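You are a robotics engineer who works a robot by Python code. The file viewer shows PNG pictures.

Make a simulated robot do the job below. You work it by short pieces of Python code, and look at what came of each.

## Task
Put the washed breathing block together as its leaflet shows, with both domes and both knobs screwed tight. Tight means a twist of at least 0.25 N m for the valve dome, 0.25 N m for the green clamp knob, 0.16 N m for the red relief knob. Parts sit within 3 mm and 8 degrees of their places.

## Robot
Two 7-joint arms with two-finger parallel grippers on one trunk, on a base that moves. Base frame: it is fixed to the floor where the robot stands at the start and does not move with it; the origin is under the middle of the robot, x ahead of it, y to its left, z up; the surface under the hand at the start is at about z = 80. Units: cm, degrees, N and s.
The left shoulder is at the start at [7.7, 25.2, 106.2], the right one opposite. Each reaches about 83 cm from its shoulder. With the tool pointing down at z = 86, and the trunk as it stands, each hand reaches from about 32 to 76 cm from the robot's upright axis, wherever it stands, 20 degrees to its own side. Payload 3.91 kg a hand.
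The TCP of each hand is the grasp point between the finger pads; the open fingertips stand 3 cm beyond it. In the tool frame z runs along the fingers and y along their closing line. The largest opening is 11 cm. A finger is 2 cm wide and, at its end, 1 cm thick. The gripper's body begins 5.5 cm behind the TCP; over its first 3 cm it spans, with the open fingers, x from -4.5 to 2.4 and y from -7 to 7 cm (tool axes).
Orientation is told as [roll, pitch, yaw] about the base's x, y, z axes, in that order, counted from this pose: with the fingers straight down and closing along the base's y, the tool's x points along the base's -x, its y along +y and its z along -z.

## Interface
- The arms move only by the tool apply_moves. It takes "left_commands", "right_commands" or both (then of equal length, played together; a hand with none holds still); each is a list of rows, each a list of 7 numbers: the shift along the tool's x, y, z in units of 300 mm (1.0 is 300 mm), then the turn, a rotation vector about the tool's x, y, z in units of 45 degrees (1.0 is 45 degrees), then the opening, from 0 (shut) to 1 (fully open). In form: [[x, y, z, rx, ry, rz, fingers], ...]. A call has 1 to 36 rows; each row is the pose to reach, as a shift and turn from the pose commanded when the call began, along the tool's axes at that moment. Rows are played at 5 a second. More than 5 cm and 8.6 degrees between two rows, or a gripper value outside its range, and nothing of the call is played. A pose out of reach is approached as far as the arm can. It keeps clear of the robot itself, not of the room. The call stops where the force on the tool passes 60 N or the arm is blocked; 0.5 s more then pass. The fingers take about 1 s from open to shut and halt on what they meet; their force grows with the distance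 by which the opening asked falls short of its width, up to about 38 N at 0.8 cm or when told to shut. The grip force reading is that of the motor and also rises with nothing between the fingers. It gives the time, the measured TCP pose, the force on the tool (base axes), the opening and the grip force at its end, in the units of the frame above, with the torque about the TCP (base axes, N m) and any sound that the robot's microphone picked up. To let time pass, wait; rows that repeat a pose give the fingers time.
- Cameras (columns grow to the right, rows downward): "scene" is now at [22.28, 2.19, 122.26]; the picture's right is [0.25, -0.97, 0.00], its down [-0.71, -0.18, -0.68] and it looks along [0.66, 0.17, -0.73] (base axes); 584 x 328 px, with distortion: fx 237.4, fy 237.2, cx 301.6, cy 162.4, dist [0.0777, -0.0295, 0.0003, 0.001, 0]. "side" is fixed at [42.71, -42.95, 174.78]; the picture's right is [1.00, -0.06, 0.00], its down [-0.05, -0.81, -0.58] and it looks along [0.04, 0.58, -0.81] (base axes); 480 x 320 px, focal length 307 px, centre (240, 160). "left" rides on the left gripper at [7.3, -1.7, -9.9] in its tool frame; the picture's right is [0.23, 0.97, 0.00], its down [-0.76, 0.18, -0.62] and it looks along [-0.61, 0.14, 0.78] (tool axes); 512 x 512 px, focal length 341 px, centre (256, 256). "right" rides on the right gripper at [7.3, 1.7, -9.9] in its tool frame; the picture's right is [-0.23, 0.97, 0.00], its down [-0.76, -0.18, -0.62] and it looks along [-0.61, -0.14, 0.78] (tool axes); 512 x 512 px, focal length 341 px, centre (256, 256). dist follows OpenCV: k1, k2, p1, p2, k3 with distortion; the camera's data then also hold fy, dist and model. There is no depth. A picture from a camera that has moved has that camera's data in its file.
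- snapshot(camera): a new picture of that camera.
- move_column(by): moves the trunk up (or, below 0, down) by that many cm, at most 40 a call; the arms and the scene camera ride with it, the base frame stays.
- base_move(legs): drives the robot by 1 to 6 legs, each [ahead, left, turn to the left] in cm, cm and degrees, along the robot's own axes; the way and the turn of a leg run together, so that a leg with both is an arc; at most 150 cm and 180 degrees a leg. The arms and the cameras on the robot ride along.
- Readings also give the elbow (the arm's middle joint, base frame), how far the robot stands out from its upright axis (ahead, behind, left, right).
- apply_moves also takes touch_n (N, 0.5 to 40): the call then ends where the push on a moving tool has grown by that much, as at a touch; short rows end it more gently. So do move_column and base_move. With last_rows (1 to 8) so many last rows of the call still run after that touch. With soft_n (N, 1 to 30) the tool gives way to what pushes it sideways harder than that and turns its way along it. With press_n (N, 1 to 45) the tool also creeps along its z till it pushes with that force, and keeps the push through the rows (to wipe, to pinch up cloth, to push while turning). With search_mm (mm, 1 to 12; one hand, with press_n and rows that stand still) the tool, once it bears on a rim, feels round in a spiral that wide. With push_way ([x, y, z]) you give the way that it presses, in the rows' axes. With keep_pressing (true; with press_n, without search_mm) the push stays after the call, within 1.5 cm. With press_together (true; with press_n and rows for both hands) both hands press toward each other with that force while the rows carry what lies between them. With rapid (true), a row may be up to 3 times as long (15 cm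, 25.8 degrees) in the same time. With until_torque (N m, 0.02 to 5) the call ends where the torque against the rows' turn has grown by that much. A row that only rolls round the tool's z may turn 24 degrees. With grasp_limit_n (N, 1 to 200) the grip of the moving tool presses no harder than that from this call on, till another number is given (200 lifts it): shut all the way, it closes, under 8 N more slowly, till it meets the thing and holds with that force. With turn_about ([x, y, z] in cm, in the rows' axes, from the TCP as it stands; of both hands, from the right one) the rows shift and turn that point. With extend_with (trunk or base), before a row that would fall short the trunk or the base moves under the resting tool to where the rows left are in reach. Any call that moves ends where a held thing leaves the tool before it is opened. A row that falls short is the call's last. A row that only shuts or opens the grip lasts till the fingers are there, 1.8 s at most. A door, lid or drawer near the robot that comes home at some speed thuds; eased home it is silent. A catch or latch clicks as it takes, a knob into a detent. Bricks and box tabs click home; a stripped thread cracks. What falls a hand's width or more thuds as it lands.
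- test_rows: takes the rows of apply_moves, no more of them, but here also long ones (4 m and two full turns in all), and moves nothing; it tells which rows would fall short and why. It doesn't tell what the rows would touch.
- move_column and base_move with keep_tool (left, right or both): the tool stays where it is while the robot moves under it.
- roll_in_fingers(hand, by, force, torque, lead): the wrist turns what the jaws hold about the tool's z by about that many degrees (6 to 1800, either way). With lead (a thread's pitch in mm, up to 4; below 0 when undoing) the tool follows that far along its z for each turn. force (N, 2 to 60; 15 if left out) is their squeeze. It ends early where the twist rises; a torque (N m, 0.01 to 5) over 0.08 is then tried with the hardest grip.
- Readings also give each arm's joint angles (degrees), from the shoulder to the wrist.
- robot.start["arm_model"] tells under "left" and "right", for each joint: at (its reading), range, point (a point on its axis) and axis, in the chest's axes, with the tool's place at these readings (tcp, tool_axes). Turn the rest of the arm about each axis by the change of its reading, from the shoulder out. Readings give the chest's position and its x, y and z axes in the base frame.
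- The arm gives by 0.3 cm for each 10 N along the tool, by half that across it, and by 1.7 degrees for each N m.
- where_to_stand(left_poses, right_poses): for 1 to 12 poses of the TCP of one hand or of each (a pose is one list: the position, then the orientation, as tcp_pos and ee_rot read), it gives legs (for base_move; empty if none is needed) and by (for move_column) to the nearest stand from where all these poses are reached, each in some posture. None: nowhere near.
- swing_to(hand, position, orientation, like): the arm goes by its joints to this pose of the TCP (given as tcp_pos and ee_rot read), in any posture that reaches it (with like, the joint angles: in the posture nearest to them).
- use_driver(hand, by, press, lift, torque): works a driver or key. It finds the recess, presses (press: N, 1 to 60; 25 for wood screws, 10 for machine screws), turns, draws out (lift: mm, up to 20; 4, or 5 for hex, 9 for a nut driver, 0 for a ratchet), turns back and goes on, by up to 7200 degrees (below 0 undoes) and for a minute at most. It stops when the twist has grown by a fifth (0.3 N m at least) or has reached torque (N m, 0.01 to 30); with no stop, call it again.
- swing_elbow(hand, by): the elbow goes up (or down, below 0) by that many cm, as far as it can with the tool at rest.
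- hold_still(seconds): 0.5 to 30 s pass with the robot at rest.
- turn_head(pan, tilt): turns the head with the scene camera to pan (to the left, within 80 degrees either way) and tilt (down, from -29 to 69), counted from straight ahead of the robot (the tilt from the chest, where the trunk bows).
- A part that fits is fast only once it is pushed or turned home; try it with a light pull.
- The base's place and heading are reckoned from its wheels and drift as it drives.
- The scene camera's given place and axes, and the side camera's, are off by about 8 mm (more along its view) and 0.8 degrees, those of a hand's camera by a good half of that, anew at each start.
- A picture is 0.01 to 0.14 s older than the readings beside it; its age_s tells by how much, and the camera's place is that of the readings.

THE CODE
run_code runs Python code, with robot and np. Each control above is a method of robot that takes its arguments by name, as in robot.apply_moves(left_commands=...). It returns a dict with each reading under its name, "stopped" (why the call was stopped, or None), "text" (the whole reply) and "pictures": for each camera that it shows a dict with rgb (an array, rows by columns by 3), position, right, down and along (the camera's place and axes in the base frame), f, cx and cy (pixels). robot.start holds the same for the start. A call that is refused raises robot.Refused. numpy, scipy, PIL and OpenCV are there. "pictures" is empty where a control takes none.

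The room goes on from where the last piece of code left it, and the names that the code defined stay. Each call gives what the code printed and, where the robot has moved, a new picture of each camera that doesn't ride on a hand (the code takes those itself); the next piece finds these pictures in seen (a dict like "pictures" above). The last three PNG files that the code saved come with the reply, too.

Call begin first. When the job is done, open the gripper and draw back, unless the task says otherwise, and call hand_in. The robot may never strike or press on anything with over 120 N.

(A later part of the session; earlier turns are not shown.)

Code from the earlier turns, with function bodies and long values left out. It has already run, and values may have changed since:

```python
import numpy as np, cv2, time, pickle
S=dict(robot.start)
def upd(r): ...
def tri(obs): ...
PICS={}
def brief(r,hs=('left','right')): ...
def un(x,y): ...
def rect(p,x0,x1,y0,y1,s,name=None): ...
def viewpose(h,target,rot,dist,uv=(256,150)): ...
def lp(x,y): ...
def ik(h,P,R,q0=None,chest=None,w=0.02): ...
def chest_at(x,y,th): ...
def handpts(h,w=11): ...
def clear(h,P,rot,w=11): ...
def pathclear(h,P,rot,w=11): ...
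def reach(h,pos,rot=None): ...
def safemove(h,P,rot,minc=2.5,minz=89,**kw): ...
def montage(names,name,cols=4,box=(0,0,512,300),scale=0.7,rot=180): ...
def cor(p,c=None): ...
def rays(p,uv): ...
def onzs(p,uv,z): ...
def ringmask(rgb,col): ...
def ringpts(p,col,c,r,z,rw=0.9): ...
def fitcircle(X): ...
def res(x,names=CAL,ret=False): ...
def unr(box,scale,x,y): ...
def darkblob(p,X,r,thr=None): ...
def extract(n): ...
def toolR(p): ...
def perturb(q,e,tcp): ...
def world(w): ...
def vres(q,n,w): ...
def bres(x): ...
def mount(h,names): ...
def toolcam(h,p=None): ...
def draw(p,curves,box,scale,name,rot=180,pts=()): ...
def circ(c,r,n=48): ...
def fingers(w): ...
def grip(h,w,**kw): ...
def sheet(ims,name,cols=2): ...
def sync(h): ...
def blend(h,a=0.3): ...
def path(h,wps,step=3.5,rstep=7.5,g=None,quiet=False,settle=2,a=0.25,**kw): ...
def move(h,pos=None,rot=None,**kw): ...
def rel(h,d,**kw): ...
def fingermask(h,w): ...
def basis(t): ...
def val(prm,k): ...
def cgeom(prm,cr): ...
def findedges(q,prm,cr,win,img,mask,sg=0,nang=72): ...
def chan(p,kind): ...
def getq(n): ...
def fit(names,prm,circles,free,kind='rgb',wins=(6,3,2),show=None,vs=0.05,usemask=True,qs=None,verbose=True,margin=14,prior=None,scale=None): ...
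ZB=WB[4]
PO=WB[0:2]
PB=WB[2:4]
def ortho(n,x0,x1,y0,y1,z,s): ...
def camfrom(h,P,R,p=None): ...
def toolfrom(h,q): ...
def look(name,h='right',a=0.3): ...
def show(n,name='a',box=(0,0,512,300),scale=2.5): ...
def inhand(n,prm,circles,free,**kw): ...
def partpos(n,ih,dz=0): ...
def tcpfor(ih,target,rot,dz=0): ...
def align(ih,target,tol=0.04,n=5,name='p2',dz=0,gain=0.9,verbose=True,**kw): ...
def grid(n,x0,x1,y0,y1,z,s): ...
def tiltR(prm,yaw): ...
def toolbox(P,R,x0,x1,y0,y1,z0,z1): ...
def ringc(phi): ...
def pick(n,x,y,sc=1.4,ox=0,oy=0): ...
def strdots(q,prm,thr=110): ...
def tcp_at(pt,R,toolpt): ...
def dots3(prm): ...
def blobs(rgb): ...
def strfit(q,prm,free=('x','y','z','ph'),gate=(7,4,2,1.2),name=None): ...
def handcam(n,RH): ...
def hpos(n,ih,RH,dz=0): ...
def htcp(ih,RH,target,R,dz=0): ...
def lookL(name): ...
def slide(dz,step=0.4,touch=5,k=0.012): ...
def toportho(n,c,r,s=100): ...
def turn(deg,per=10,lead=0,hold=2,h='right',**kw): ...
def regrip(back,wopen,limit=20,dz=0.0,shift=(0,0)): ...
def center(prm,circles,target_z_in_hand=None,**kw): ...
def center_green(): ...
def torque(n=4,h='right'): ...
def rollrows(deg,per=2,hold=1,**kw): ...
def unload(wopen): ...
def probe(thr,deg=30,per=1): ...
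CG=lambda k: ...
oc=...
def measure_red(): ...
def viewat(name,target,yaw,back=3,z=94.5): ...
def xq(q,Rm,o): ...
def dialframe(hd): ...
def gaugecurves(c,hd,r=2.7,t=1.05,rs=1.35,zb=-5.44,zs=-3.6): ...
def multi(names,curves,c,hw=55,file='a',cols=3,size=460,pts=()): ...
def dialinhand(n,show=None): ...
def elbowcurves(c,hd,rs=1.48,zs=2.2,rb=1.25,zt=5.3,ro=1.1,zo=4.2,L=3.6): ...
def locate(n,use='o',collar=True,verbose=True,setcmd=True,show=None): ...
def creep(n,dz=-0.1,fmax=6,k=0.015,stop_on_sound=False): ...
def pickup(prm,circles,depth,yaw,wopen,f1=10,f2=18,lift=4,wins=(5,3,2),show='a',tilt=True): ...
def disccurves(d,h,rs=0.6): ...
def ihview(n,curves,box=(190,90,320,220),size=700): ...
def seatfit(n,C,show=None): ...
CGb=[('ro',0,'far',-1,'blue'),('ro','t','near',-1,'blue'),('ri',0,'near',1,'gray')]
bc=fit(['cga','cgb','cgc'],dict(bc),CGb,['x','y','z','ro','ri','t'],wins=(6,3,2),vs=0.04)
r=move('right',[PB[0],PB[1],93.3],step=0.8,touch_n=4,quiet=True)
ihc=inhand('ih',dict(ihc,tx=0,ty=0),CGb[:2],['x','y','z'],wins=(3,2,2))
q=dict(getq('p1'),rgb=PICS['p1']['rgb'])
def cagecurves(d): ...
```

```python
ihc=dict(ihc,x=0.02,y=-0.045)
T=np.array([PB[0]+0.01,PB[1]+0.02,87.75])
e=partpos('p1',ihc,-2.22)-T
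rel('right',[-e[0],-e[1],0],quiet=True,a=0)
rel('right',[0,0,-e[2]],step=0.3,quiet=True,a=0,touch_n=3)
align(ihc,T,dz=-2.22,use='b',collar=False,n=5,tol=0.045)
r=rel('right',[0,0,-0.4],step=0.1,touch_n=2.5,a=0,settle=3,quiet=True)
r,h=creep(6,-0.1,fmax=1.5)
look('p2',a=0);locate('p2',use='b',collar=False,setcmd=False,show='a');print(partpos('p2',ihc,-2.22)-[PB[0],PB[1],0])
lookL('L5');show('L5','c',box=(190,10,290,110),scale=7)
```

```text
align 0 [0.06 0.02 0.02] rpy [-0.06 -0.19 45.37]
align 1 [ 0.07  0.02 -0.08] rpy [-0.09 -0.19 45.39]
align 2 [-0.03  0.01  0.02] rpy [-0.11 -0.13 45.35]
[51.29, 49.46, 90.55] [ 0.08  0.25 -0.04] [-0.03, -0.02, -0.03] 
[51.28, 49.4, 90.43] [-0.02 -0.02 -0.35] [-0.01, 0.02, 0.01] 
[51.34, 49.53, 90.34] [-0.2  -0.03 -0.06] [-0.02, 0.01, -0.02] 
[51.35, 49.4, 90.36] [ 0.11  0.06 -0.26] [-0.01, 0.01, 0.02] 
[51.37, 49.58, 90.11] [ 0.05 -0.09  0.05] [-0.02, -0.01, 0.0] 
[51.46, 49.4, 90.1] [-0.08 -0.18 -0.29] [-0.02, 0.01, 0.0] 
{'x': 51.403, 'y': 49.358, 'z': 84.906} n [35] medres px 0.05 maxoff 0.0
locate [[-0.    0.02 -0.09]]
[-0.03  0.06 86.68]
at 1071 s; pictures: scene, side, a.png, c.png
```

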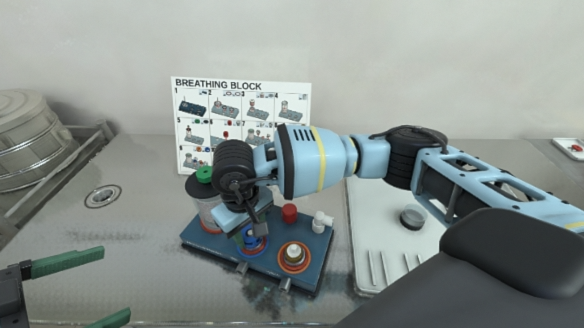

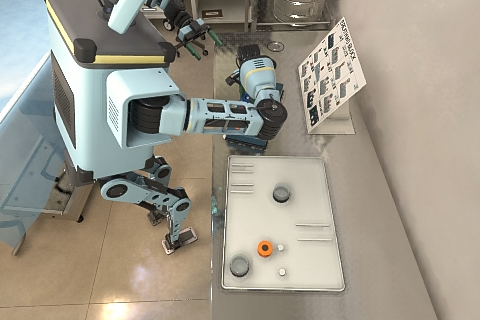

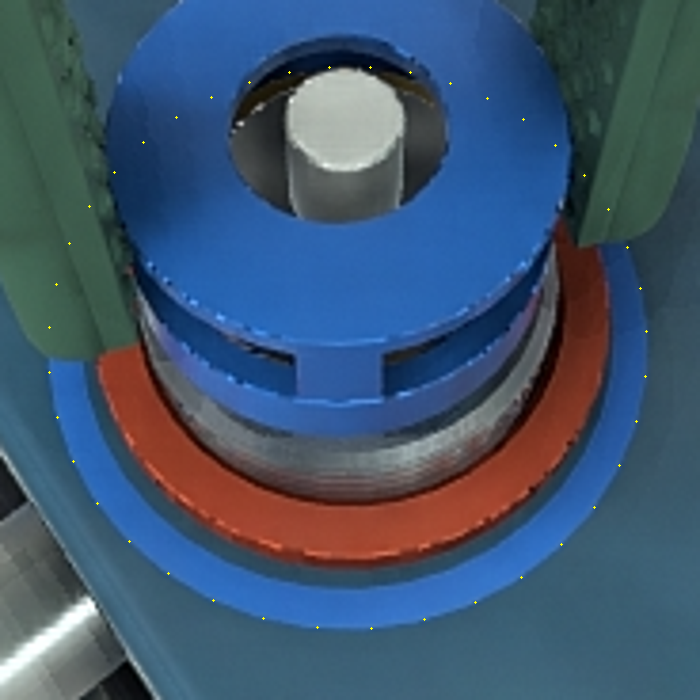

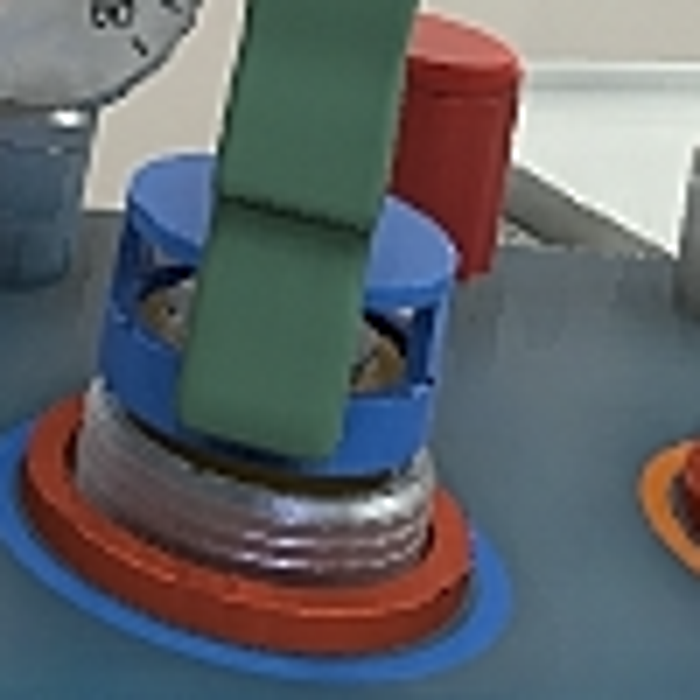

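```python
r,h=creep(10,-0.1,fmax=2.5)
look('p2',a=0);locate('p2',use='b',collar=False,setcmd=False);print(partpos('p2',ihc,-2.22)-[PB[0],PB[1],0])
lookL('L5');show('L5','c',box=(190,10,290,110),scale=7)
```

```text
[51.47, 49.39, 90.11] [-0.23  0.07 -0.3 ] [0.03, -0.01, -0.02] 
[51.4, 49.43, 89.98] [ 0.13 -0.23  0.  ] [-0.03, 0.0, 0.01] 
[51.37, 49.39, 89.67] [0.22 0.33 0.09] [-0.02, -0.01, 0.01] 
[51.37, 49.39, 89.68] [0.41 0.08 0.02] [-0.03, 0.01, 0.0] 
[51.4, 49.45, 89.72] [ 0.17 -0.22  2.09] [-0.02, 0.0, 0.04] 
[51.39, 49.45, 89.72] [-0.05 -0.18  4.68] [-0.03, -0.02, -0.05] 
{'x': 51.396, 'y': 49.47, 'z': 84.654} n [33] medres px 0.07 maxoff 0.0
locate [[ 0.   -0.09  0.17]]
[-0.02 -0.05 86.34]
at 1076 s; pictures: scene, side, c.png
```

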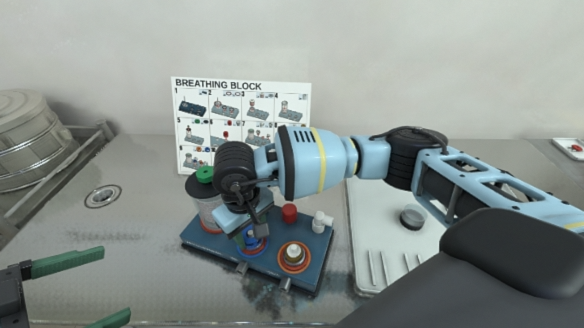

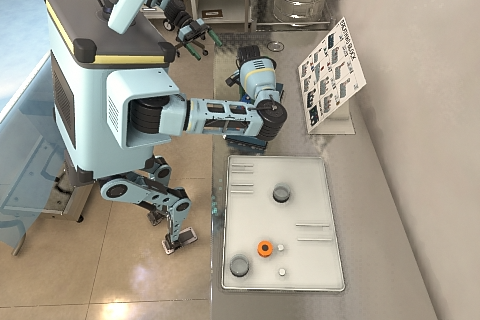

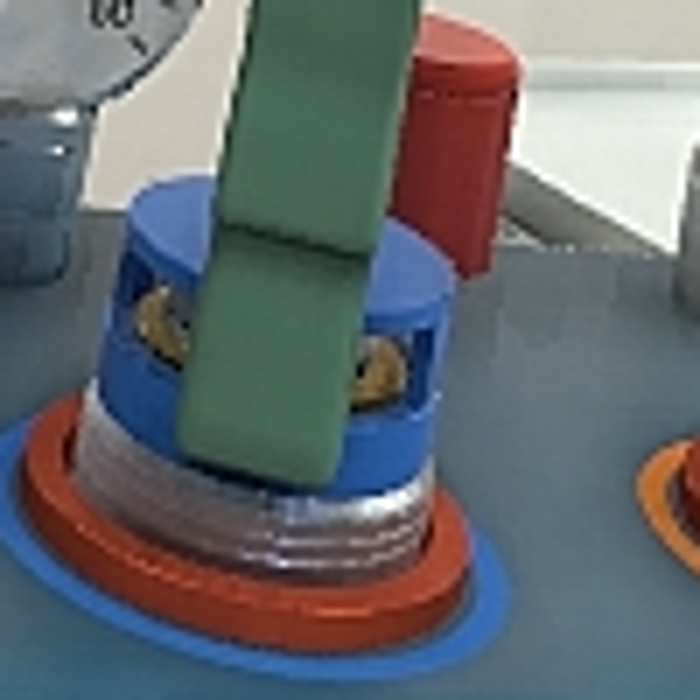

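```python
rel('right',[0,0,0.15],quiet=True,a=0)
r=grip('right',6.2)
r=rel('right',[0,0,3.5],step=0.6,quiet=True)
look('sB2');locate('sB2',use='b',collar=False,verbose=False);show('sB2','b',box=(160,40,350,230),scale=3.5)
r=path('right',[([PB[0],PB[1],98],None),([55,36,99],(0,0,20)),([58,20,99],(0,0,-30)),([55,0,94],(0,0,-70)),([53,-9,88.5],(0,0,-94))],quiet=True,g=6.6/11)
look('cgd')
CGo=[('ro',0,'far',-1,'yel'),('ro','t','near',-1,'yel')]
oc=fit(['cgd','cgb','cgc'],dict(oc,ro=2.275,t=-2.22,ri=1.094),CGo,['x','y','z'],wins=(6,3,2),vs=0.04,show='a',margin=40)
```

```text
{'x': 52.991, 'y': -10.882, 'z': 82.702, 'ro': 2.275, 'ri': 1.094, 't': -2.22} n [67, 64, 53] medres px 0.13 maxoff 0.08
at 1086 s; pictures: scene, side, b.png, a.png
```

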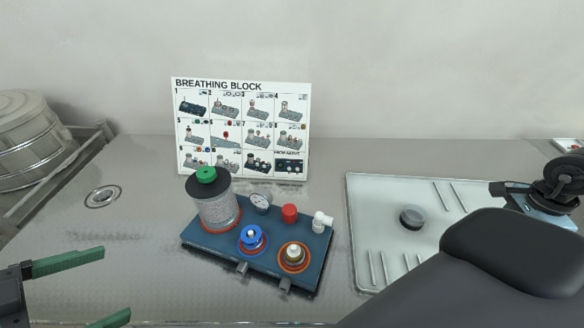

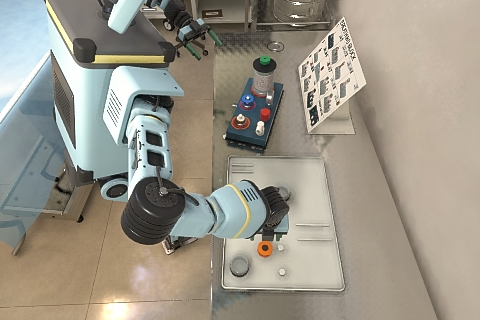

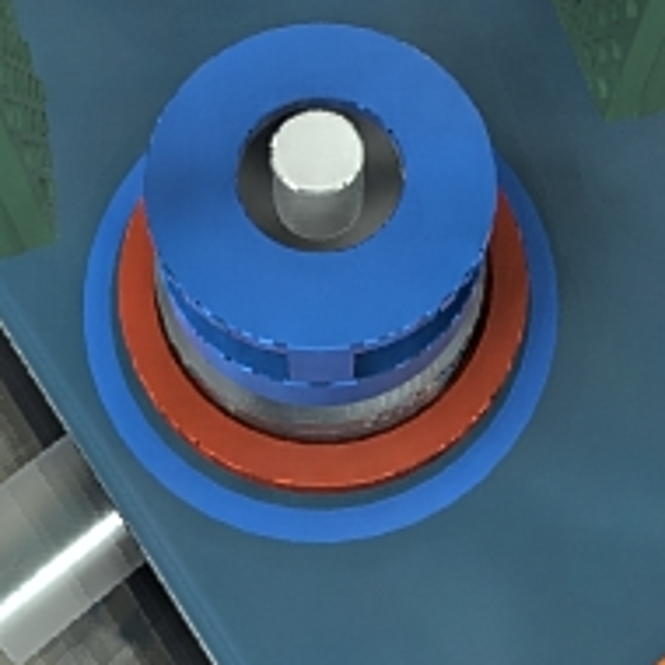

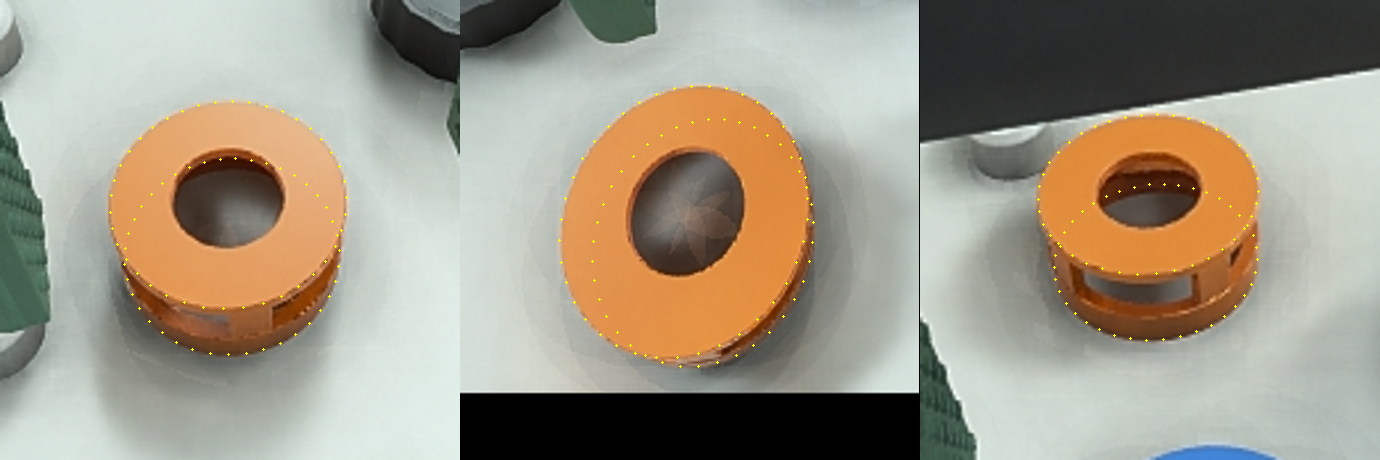

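```python
r=move('right',[oc['x'],oc['y'],88.0],(0,0,-170),quiet=True,g=6.6/11)
ihc=pickup(oc,CGo,1.85,-170,6.6,f1=8,f2=12,lift=5,wins=(5,3,2),tilt=False,show='b')
if ihc and S['right_gripper_width']>4.2:
    r=path('right',[([56,0,95],(0,0,-110)),([58,20,99],(0,0,-40)),([54,33,99],(0,0,0)),([PO[0],PO[1],98],(0,0,10))],quiet=True);brief(r,('right',))
    r=move('right',[PO[0],PO[1],93.3],step=0.8,touch_n=4,quiet=True)
    look('p1');locate('p1',use='o',collar=False)
    print(partpos('p1',ihc,-2.22),PO)
    q=dict(getq('p1'),rgb=PICS['p1']['rgb'])
    sheet([ihview('p1',cagecurves(ihc),box=(170,90,340,260)),draw(q,[circ([PO[0],PO[1],87.24],1.858),circ([PO[0],PO[1],ZB],3.636)],(170,90,340,260),700/170,None)],'a')
    lookL('L5');show('L5','c',box=(110,10,210,110),scale=7)
```

```text
{'x': 53.029, 'y': -10.876, 'z': 82.772, 'ro': 2.275, 'ri': 1.094, 't': -2.22} n [67] medres px 0.09 maxoff 0.0
{'x': -0.071, 'y': 0.001, 'z': -1.15, 'ro': 2.275, 'ri': 1.094, 't': -2.22} n [65] medres px 0.38 maxoff 0.0
w 4.56 [0.8, 0.1, -0.1]
w 4.56 [0.32, 0.15, -0.04]
{'x': 0.091, 'y': -0.029, 'z': -1.201, 'ro': 2.275, 'ri': 1.094, 't': -2.22, 'tx': 0, 'ty': 0} n [51] medres px 0.13 maxoff 0.0
t=1103.0 stopped=None
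 right: pos=[48.12, 39.76, 97.98] rot=[0.0, 0.4, 9.9] F=[-0.1, -0.4, 0.1] T=[-0.01, -0.03, 0.0] w=4.56 gf=9.2 q=[94.9, 42.0, -72.4, 124.2, -97.2, 101.9, -80.0]
 left_mean force: [-0.08, 0.23, -0.12]
 right_mean force: [-0.04, 0.29, 0.01]
 right joints allow a turn about the tool's z of: [250.0, -90.0]
{'x': 47.921, 'y': 39.615, 'z': 84.809} n [53] medres px 0.07 maxoff 0.0
locate [[0.08 0.09 0.01]]
[48.18 39.81 89.94] [48.  39.7]
at 1105 s; pictures: scene, side, b.png, a.png, c.png
```

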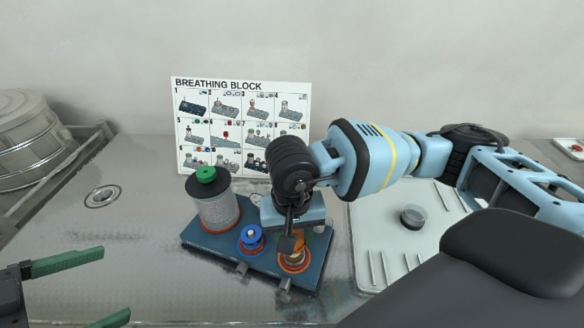

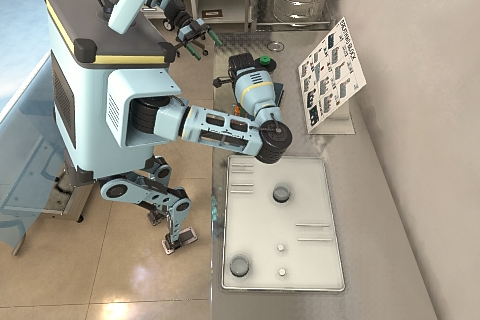

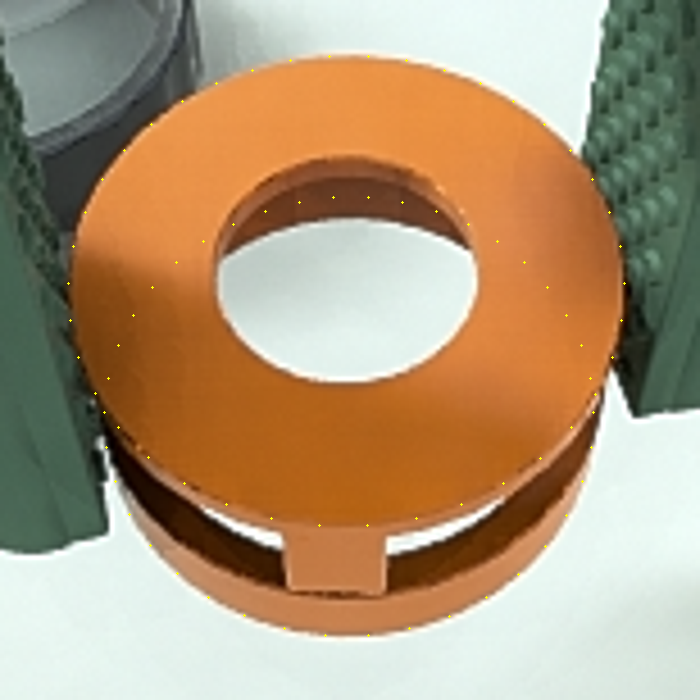

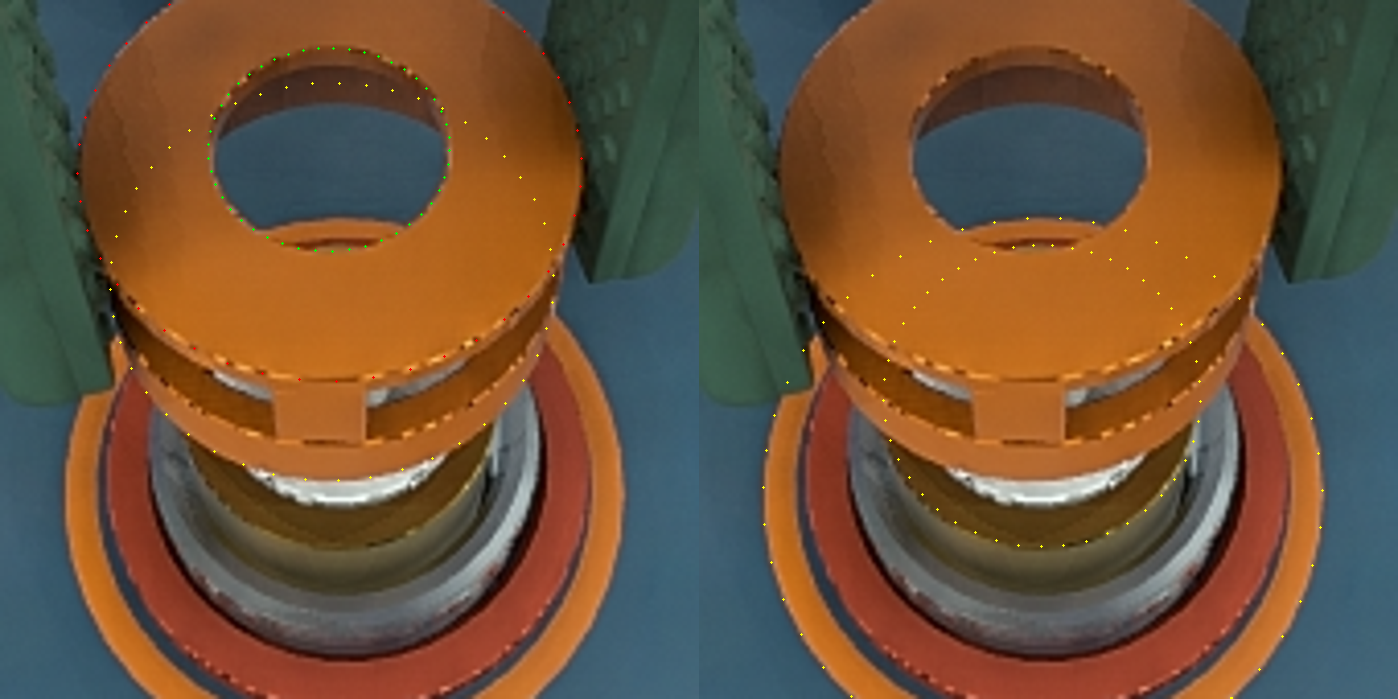

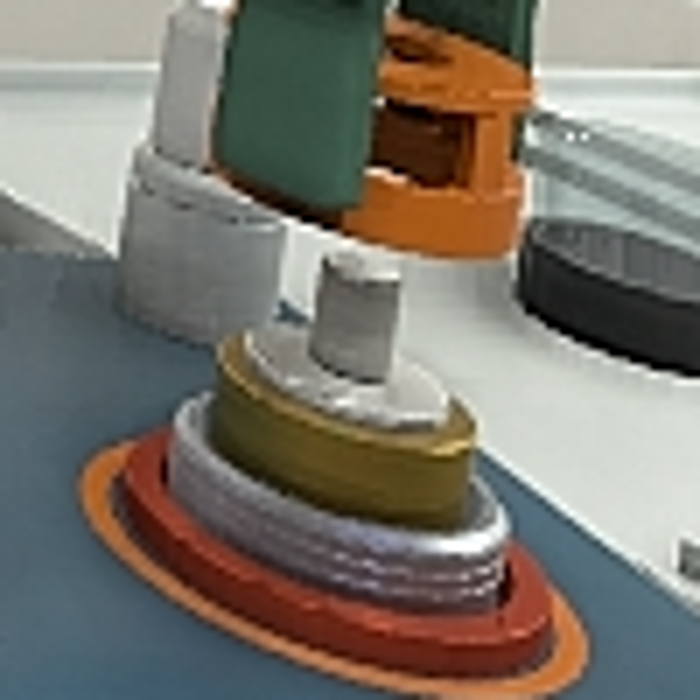

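```python
ihc=dict(ihc,x=0.08,y=-0.045)
T=np.array([PO[0],PO[1]+0.04,87.75])
e=partpos('p1',ihc,-2.22)-T
rel('right',[-e[0],-e[1],0],quiet=True,a=0)
rel('right',[0,0,-e[2]],step=0.3,quiet=True,a=0,touch_n=3)
align(ihc,T,dz=-2.22,use='o',collar=False,n=5,tol=0.045)
r=rel('right',[0,0,-1.0],step=0.1,touch_n=2.5,a=0,settle=3,quiet=True)
r,h=creep(8,-0.1,fmax=1.8)
look('p2',a=0);locate('p2',use='o',collar=False,setcmd=False,show='a');print(partpos('p2',ihc,-2.22)-[PO[0],PO[1],0])
lookL('L5');show('L5','c',box=(110,0,210,100),scale=7)
```

```text
align 0 [-0.08 -0.07  0.03] rpy [-0.05  0.36  9.82]
align 1 [0.01 0.03 0.03] rpy [0.01 0.32 9.84]
[47.97, 39.84, 90.06] [-2.69 -1.12  1.02] [-0.03, 0.1, -0.02] 
[47.98, 39.69, 89.82] [-0.1  -0.15 -0.46] [0.0, 0.03, 0.02] 
[48.04, 39.82, 89.87] [-0.73 -1.18  0.09] [-0.04, 0.01, 0.01] 
[47.89, 39.77, 89.59] [0.2  0.17 1.33] [0.01, -0.02, -0.01] 
[47.9, 39.71, 89.71] [-0.95 -0.2   2.6 ] [0.01, -0.01, 0.03] 
{'x': 48.002, 'y': 39.642, 'z': 84.759} n [33] medres px 0.06 maxoff 0.0
locate [[-0.    0.06  0.06]]
[-0.04  0.1  86.34]
at 1118 s; pictures: scene, side, a.png, c.png
```

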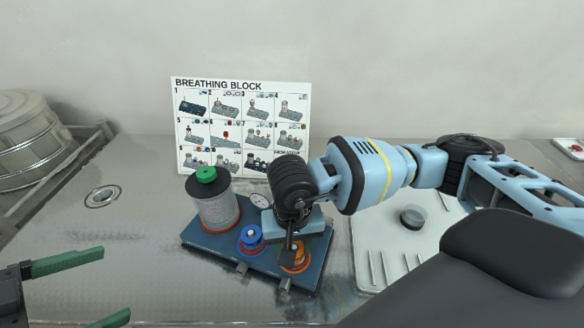

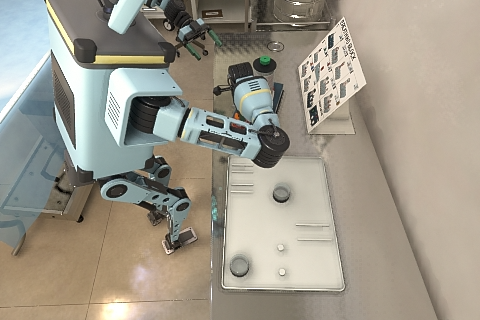

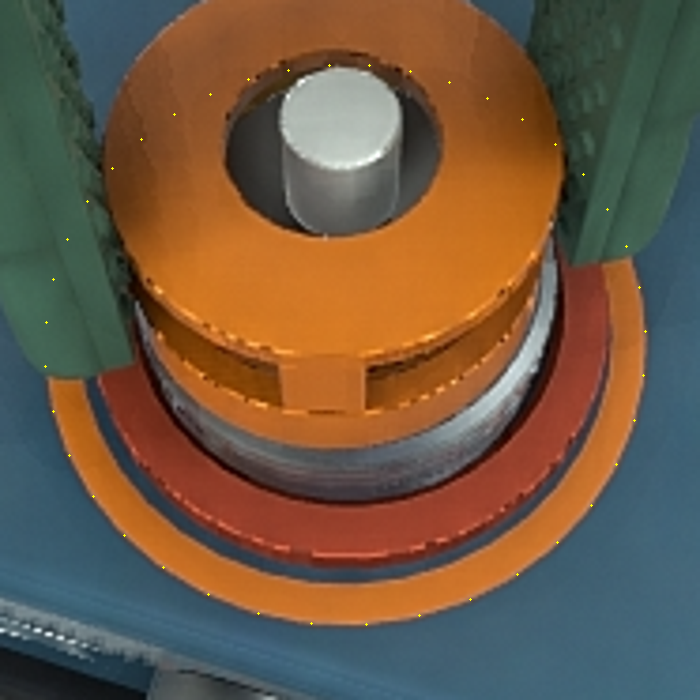

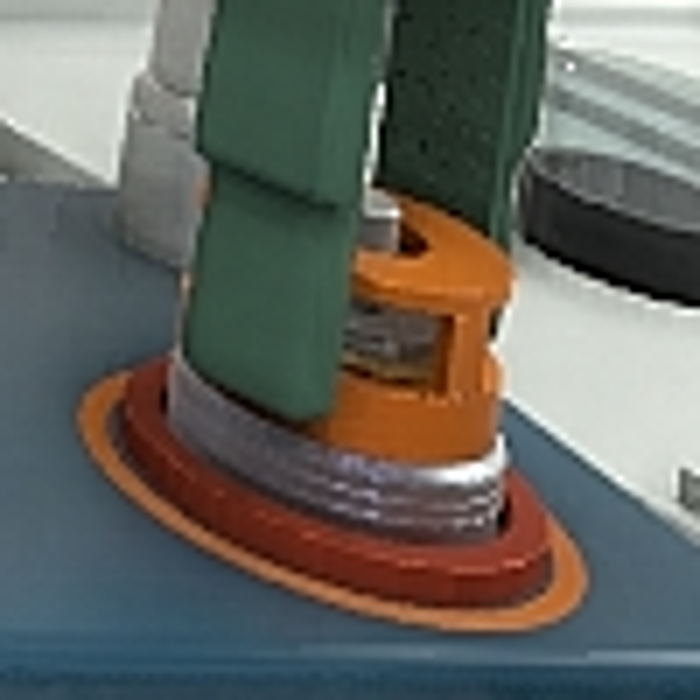

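```python
rel('right',[0,0,0.14],quiet=True,a=0)
r=rel('right',[0.03,-0.08,0],quiet=True,a=0,settle=3);print(r['right_mean force'])
look('p2',a=0);locate('p2',use='o',collar=False,verbose=False,setcmd=False);print(partpos('p2',ihc,-2.22)-[PO[0],PO[1],0])
r=grip('right',6.2)
r=rel('right',[0,0,3.5],step=0.6,quiet=True)
look('sO3');locate('sO3',use='o',collar=False,verbose=False)
cO=fit(['sO3'],dict(x=PO[0],y=PO[1],z=88.55,ro=2.275,ri=1.094),[('ro',0,'far',-1,'yel'),('ri',0,'all',1,'yel')],['x','y','z'],wins=(3,2,2),vs=0.001,show='b',margin=30)
cB=fit(['sB2'],dict(x=PB[0],y=PB[1],z=88.55,ro=2.275,ri=1.094),[('ro',0,'far',-1,'blue'),('ri',0,'all',1,'blue')],['x','y','z'],wins=(3,2,2),vs=0.001)
r=path('right',[([PO[0],PO[1],98],None),([55,33,99],(0,0,-5)),([59,20,98],(0,0,-50)),([60.5,14,92],(0,0,-90))],quiet=True,g=1.0)
look('dma')
r=move('right',[64,8.5,91],(0,0,-180),quiet=True);look('dmb')
r=move('right',[60.5,5,91],(0,0,-270),quiet=True);look('dmc')
r=move('right',[56,8.5,91],(0,0,0),quiet=True);look('dmd');print(S['right_joint angles'])
montage(['dma','dmb','dmc','dmd'],'a',cols=2,scale=1.4)
```

```text
[0.05, 0.2, -0.23]
[-0.04 -0.04 86.35]
{'x': 47.986, 'y': 39.675, 'z': 88.574, 'ro': 2.275, 'ri': 1.094} n [111] medres px 0.15 maxoff 0.0
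{'x': 51.396, 'y': 49.348, 'z': 88.568, 'ro': 2.275, 'ri': 1.094} n [112] medres px 0.18 maxoff 0.0
t=1136.9 stopped=None
 right: pos=[57.31, 7.6, 91.03] rot=[0.4, 0.0, 21.0] F=[0.0, 0.7, 0.0] T=[-0.03, 0.03, 0.02] w=10.98 gf=0.0 q=[-11.0, 146.5, -31.0, 123.2, -28.8, 13.2, 173.6]
 right hand out of reach, approached as far as the arm can: row 11 (row 11: joint 2, 7 at its end (1 is at the shoulder); short by 0.6 cm and 7.0 degrees)
 right joints allow a turn about the tool's z of: [0.0, -360.0]
[-11.0, 146.5, -31.0, 123.2, -28.8, 13.2, 173.6]
at 1137 s; pictures: scene, side, b.png, a.png
```

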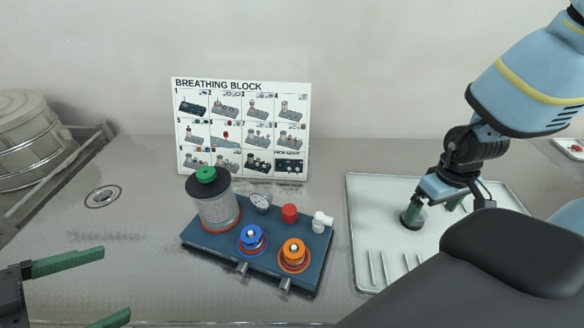

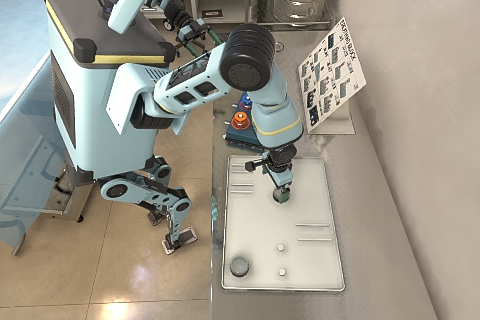

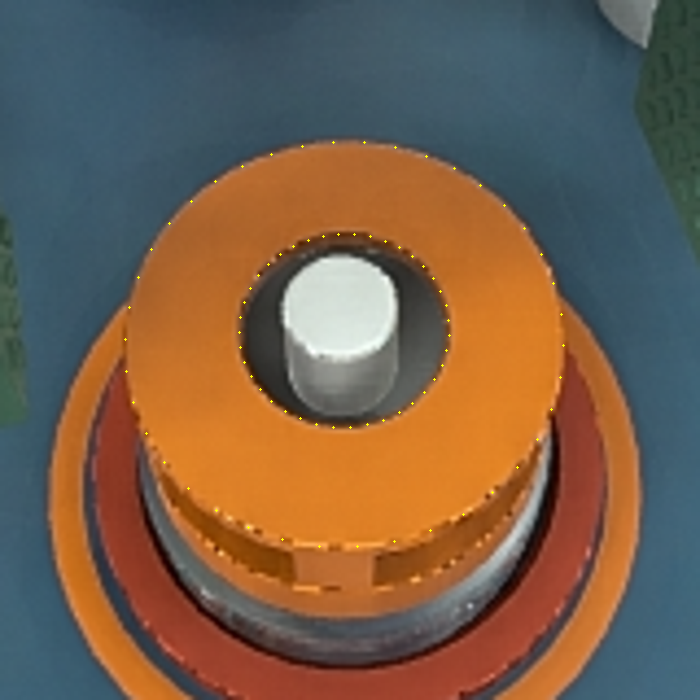

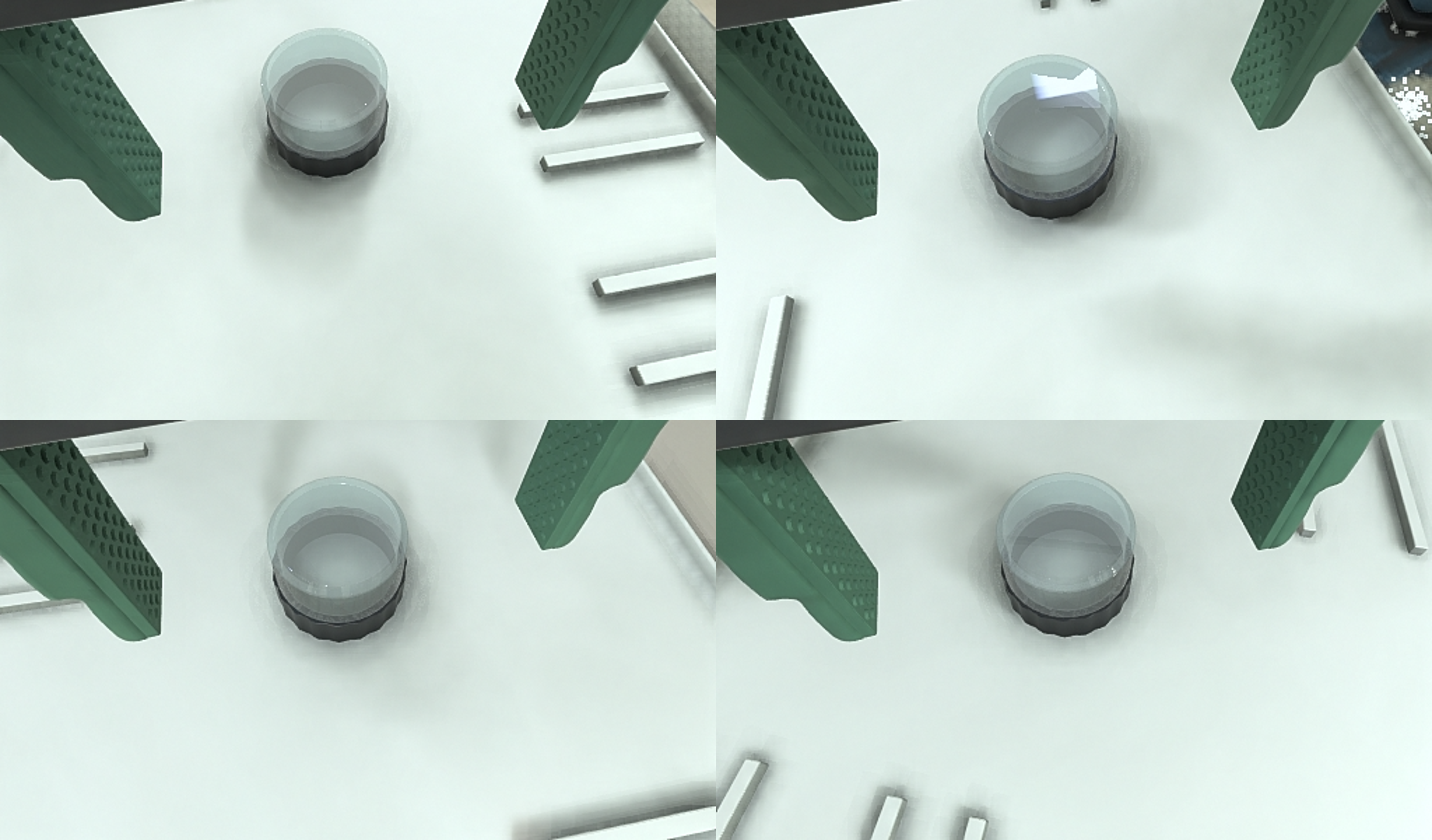

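```python
print({k:S[k] for k in S if 'elbow' in k})
r=move('right',[59,7,96],(0,0,45),quiet=True,touch_n=8);print(S['right_joint angles'],S['right_elbow'] if 'right_elbow' in S else '')
for yaw in(90,150,210):
    r=move('right',[59,7,96],(0,0,yaw),quiet=True);print(yaw,S['right_joint angles'],{k:S[k] for k in S if 'elbow' in k and 'right' in k},r['stopped'])
```

```text
{'left_elbow': [0.05, 90.62, 126.6], 'right_elbow': [47.77, 6.3, 139.55]}
[0.1, 144.9, -31.7, 121.1, -37.1, 25.3, 155.8] [44.1, 3.09, 141.66]
90 [9.7, 133.4, -29.1, 121.2, -59.9, 36.4, 129.0] {'right_elbow': [41.98, -3.15, 139.15]} None
150 [17.5, 124.5, -28.6, 121.3, -70.5, 46.3, 76.0] {'right_elbow': [40.75, -7.31, 135.44]} None
210 [24.0, 118.2, -29.6, 121.1, -75.9, 53.6, 18.8] {'right_elbow': [39.97, -10.04, 132.59]} None
at 1146 s; pictures: scene, side
```

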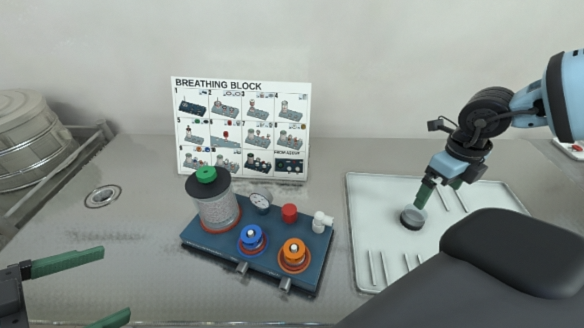

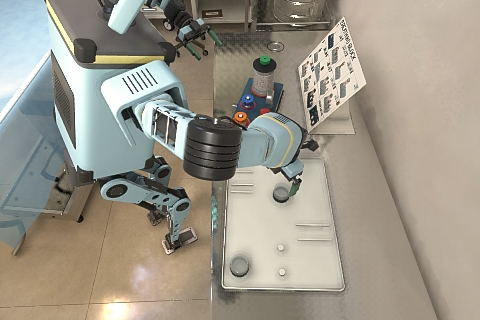

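```python
for k in range(4):
    r=upd(robot.swing_elbow(hand='right',by=-5));print(S['right_joint angles'],S['right_elbow'],r['stopped'],S['right_tcp_pos'])
    if S['right_joint angles'][2]<-65: break
sync('right')
DM=[('rt','h','far',1,'gray'),('rc',0,'near',1,'gray')]
def domecurves(d,hc=1.6):
    c=np.array([d['x'],d['y'],d['z']]);return [(circ(c,d['rc']),(255,255,0)),(circ(c+[0,0,hc],d['rc']),(255,0,0)),(circ(c+[0,0,d['h']],d['rt']),(0,0,255))]
Xt,er=tri([pick('dma',324,78),pick('dmb',1048,113,ox=716),pick('dmc',338,535,oy=420),pick('dmd',1067,530,ox=716,oy=420)]);print('top',Xt,er)
dm=dict(x=Xt[0],y=Xt[1],z=80.4,rc=2.85,rt=2.65,h=Xt[2]-80.4)
dm=fit(['dma','dmb','dmc','dmd'],dm,DM,['x','y','rc','rt','h'],wins=(4,2,2),vs=0.04)
multi(['dma','dmb','dmc','dmd'],domecurves(dm),(dm['x'],dm['y'],82.7),hw=70,cols=2,size=600)
```

```text
[36.3, 109.9, -34.8, 121.0, -82.2, 63.6, 21.2] [39.06, -12.71, 128.01] None [59.08, 6.99, 95.91]
[58.2, 103.0, -49.9, 121.0, -87.4, 73.4, 22.2] [38.38, -14.42, 123.21] None [59.07, 7.01, 95.88]
[95.3, 100.0, -80.2, 121.3, -91.1, 82.2, 22.2] [37.8, -15.26, 119.03] None [59.06, 7.0, 95.91]
top [60.61  8.28 84.39] [0.03, 0.04, 0.04, 0.03]
{'x': 60.592, 'y': 8.304, 'z': 80.4, 'rc': 2.852, 'rt': 2.772, 'h': 4.24} n [70, 70, 69, 66] medres px 0.16 maxoff 0.04
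at 1150 s; pictures: scene, side, a.png
```

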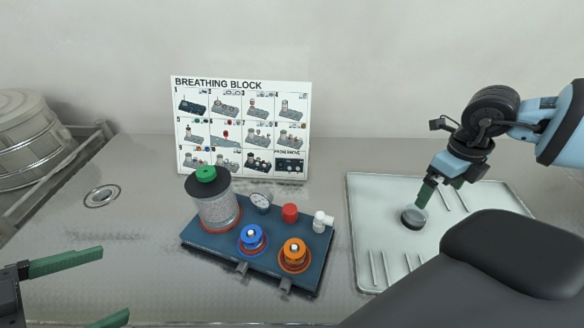

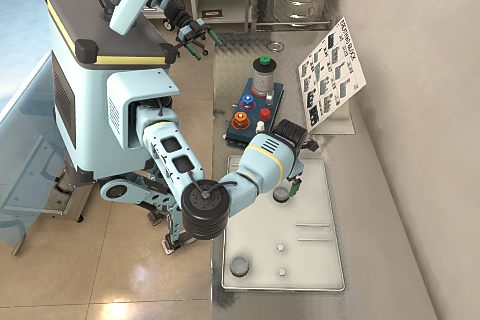

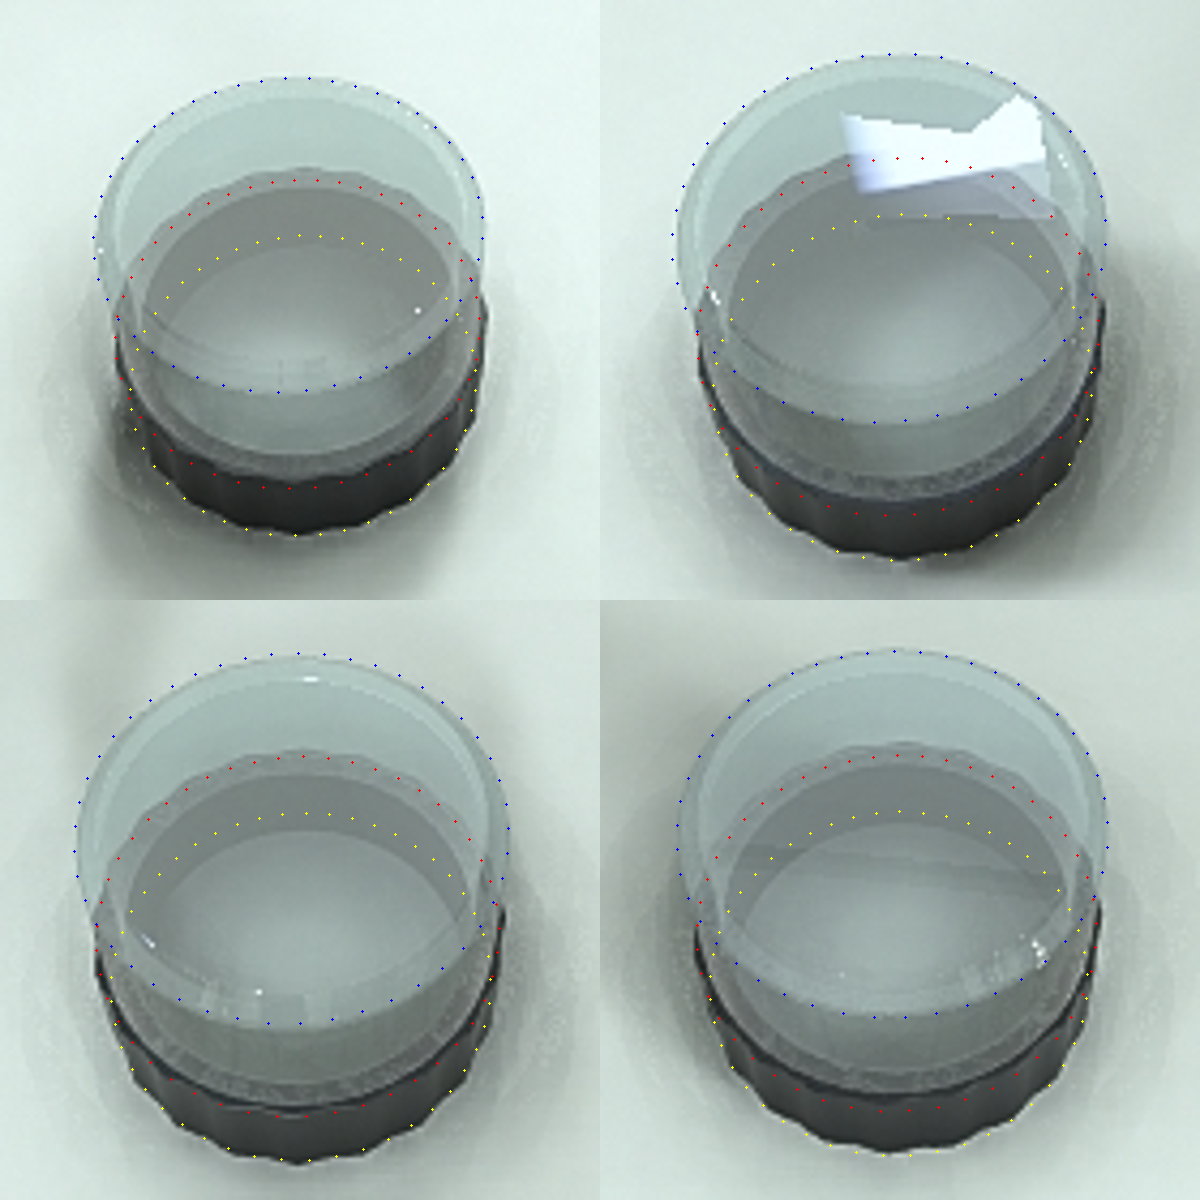

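```python
r=move('right',[dm['x'],dm['y'],90],(0,0,-100),quiet=True,g=8/11)
r=move('right',[dm['x'],dm['y'],85.5],quiet=True,step=0.6,touch_n=3)
ihm=pickup(dm,DM,-0.75,-100,8,f1=10,f2=18,lift=5,wins=(4,2,2),tilt=True)
```

```text
{'x': 60.644, 'y': 8.331, 'z': 80.29, 'rc': 2.852, 'rt': 2.772, 'h': 4.24} n [61] medres px 0.34 maxoff 0.0
{'x': -0.007, 'y': -0.056, 'z': -3.75, 'rc': 2.852, 'rt': 2.772, 'h': 4.24} n [56] medres px 0.29 maxoff 0.0
w 5.8 [0.2, -0.4, -0.3]
w 5.77 [-0.24, 0.24, 0.28]
{'x': -0.011, 'y': -0.036, 'z': -3.704, 'rc': 2.852, 'rt': 2.772, 'h': 4.24, 'tx': -0.01, 'ty': -0.006} n [47] medres px 0.3 maxoff 0.0
at 1160 s; pictures: scene, side, a.png
```

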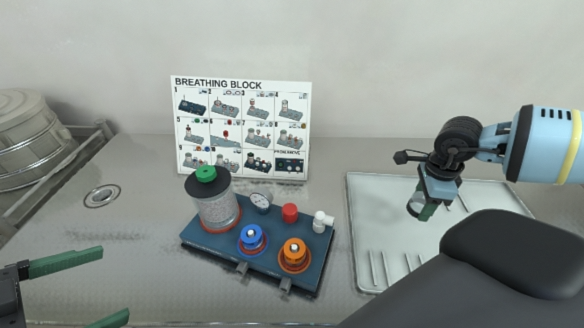

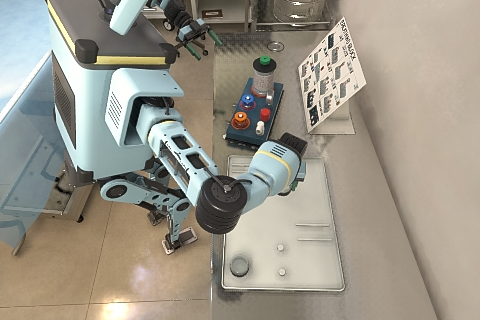

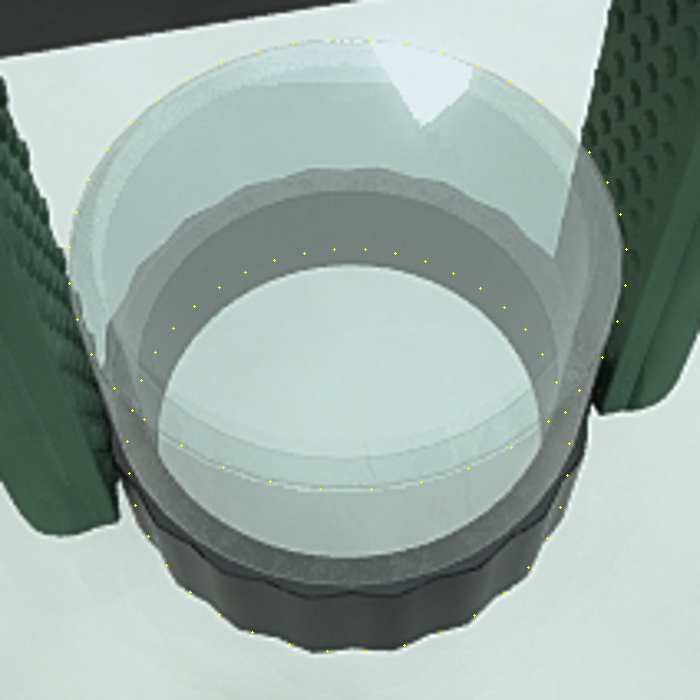

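```python
DM2=[('rt','h','far',1,'gray'),('rc',0,'near',1,'gray'),('ri',0,'far',-1,'gray'),('ri','hc','near',-1,'gray')]
ihm=inhand('ih',dict(ihm,ri=2.45,hc=1.9,tx=0,ty=0),DM2,['x','y','z','ri','hc'],wins=(4,2,2),show='b')
r=path('right',[([59,14,96],(0,0,-70)),([58,24,100],(0,0,-20)),([54,36,100],(0,0,35)),([PB[0],PB[1],99],(0,0,65))],quiet=True);brief(r,('right',))
r=move('right',[PB[0],PB[1],94.2],step=0.8,touch_n=4,quiet=True)
look('p1');locate('p1',use='b',collar=False)
print(partpos('p1',ihm,0),PB)
q=dict(getq('p1'),rgb=PICS['p1']['rgb'])
sheet([ihview('p1',domecurves(ihm,ihm['hc']),box=(155,50,365,260)),draw(q,[circ([PB[0],PB[1],88.57],2.275),circ([PB[0],PB[1],ZB],3.636)],(155,50,365,260),700/210,None)],'a')
lookL('L5');show('L5','c',box=(100,0,460,290))
```

```text
{'x': 0.019, 'y': -0.057, 'z': -3.734, 'rc': 2.852, 'rt': 2.772, 'h': 4.24, 'tx': 0, 'ty': 0, 'ri': 2.519, 'hc': 1.943} n [111] medres px 0.45 maxoff 0.0
t=1165.4 stopped=None
 right: pos=[51.27, 49.44, 98.83] rot=[-0.5, 0.0, 65.0] F=[-0.4, -0.6, -0.2] T=[0.0, 0.0, -0.01] w=5.77 gf=18.4 q=[104.0, 27.6, -79.0, 103.5, -96.2, 98.7, -140.0]
 left_mean force: [0.29, 0.32, -0.06]
 right_mean force: [-0.12, 0.2, -0.56]
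 right joints allow a turn about the tool's z of: [310.0, -30.0]
{'x': 51.397, 'y': 49.479, 'z': 84.817} n [43] medres px 0.07 maxoff 0.0
locate [[ 0.  -0.1  0. ]]
[51.44 49.23 90.41] [51.4  49.38]
at 1168 s; pictures: scene, side, b.png, a.png, c.png
```

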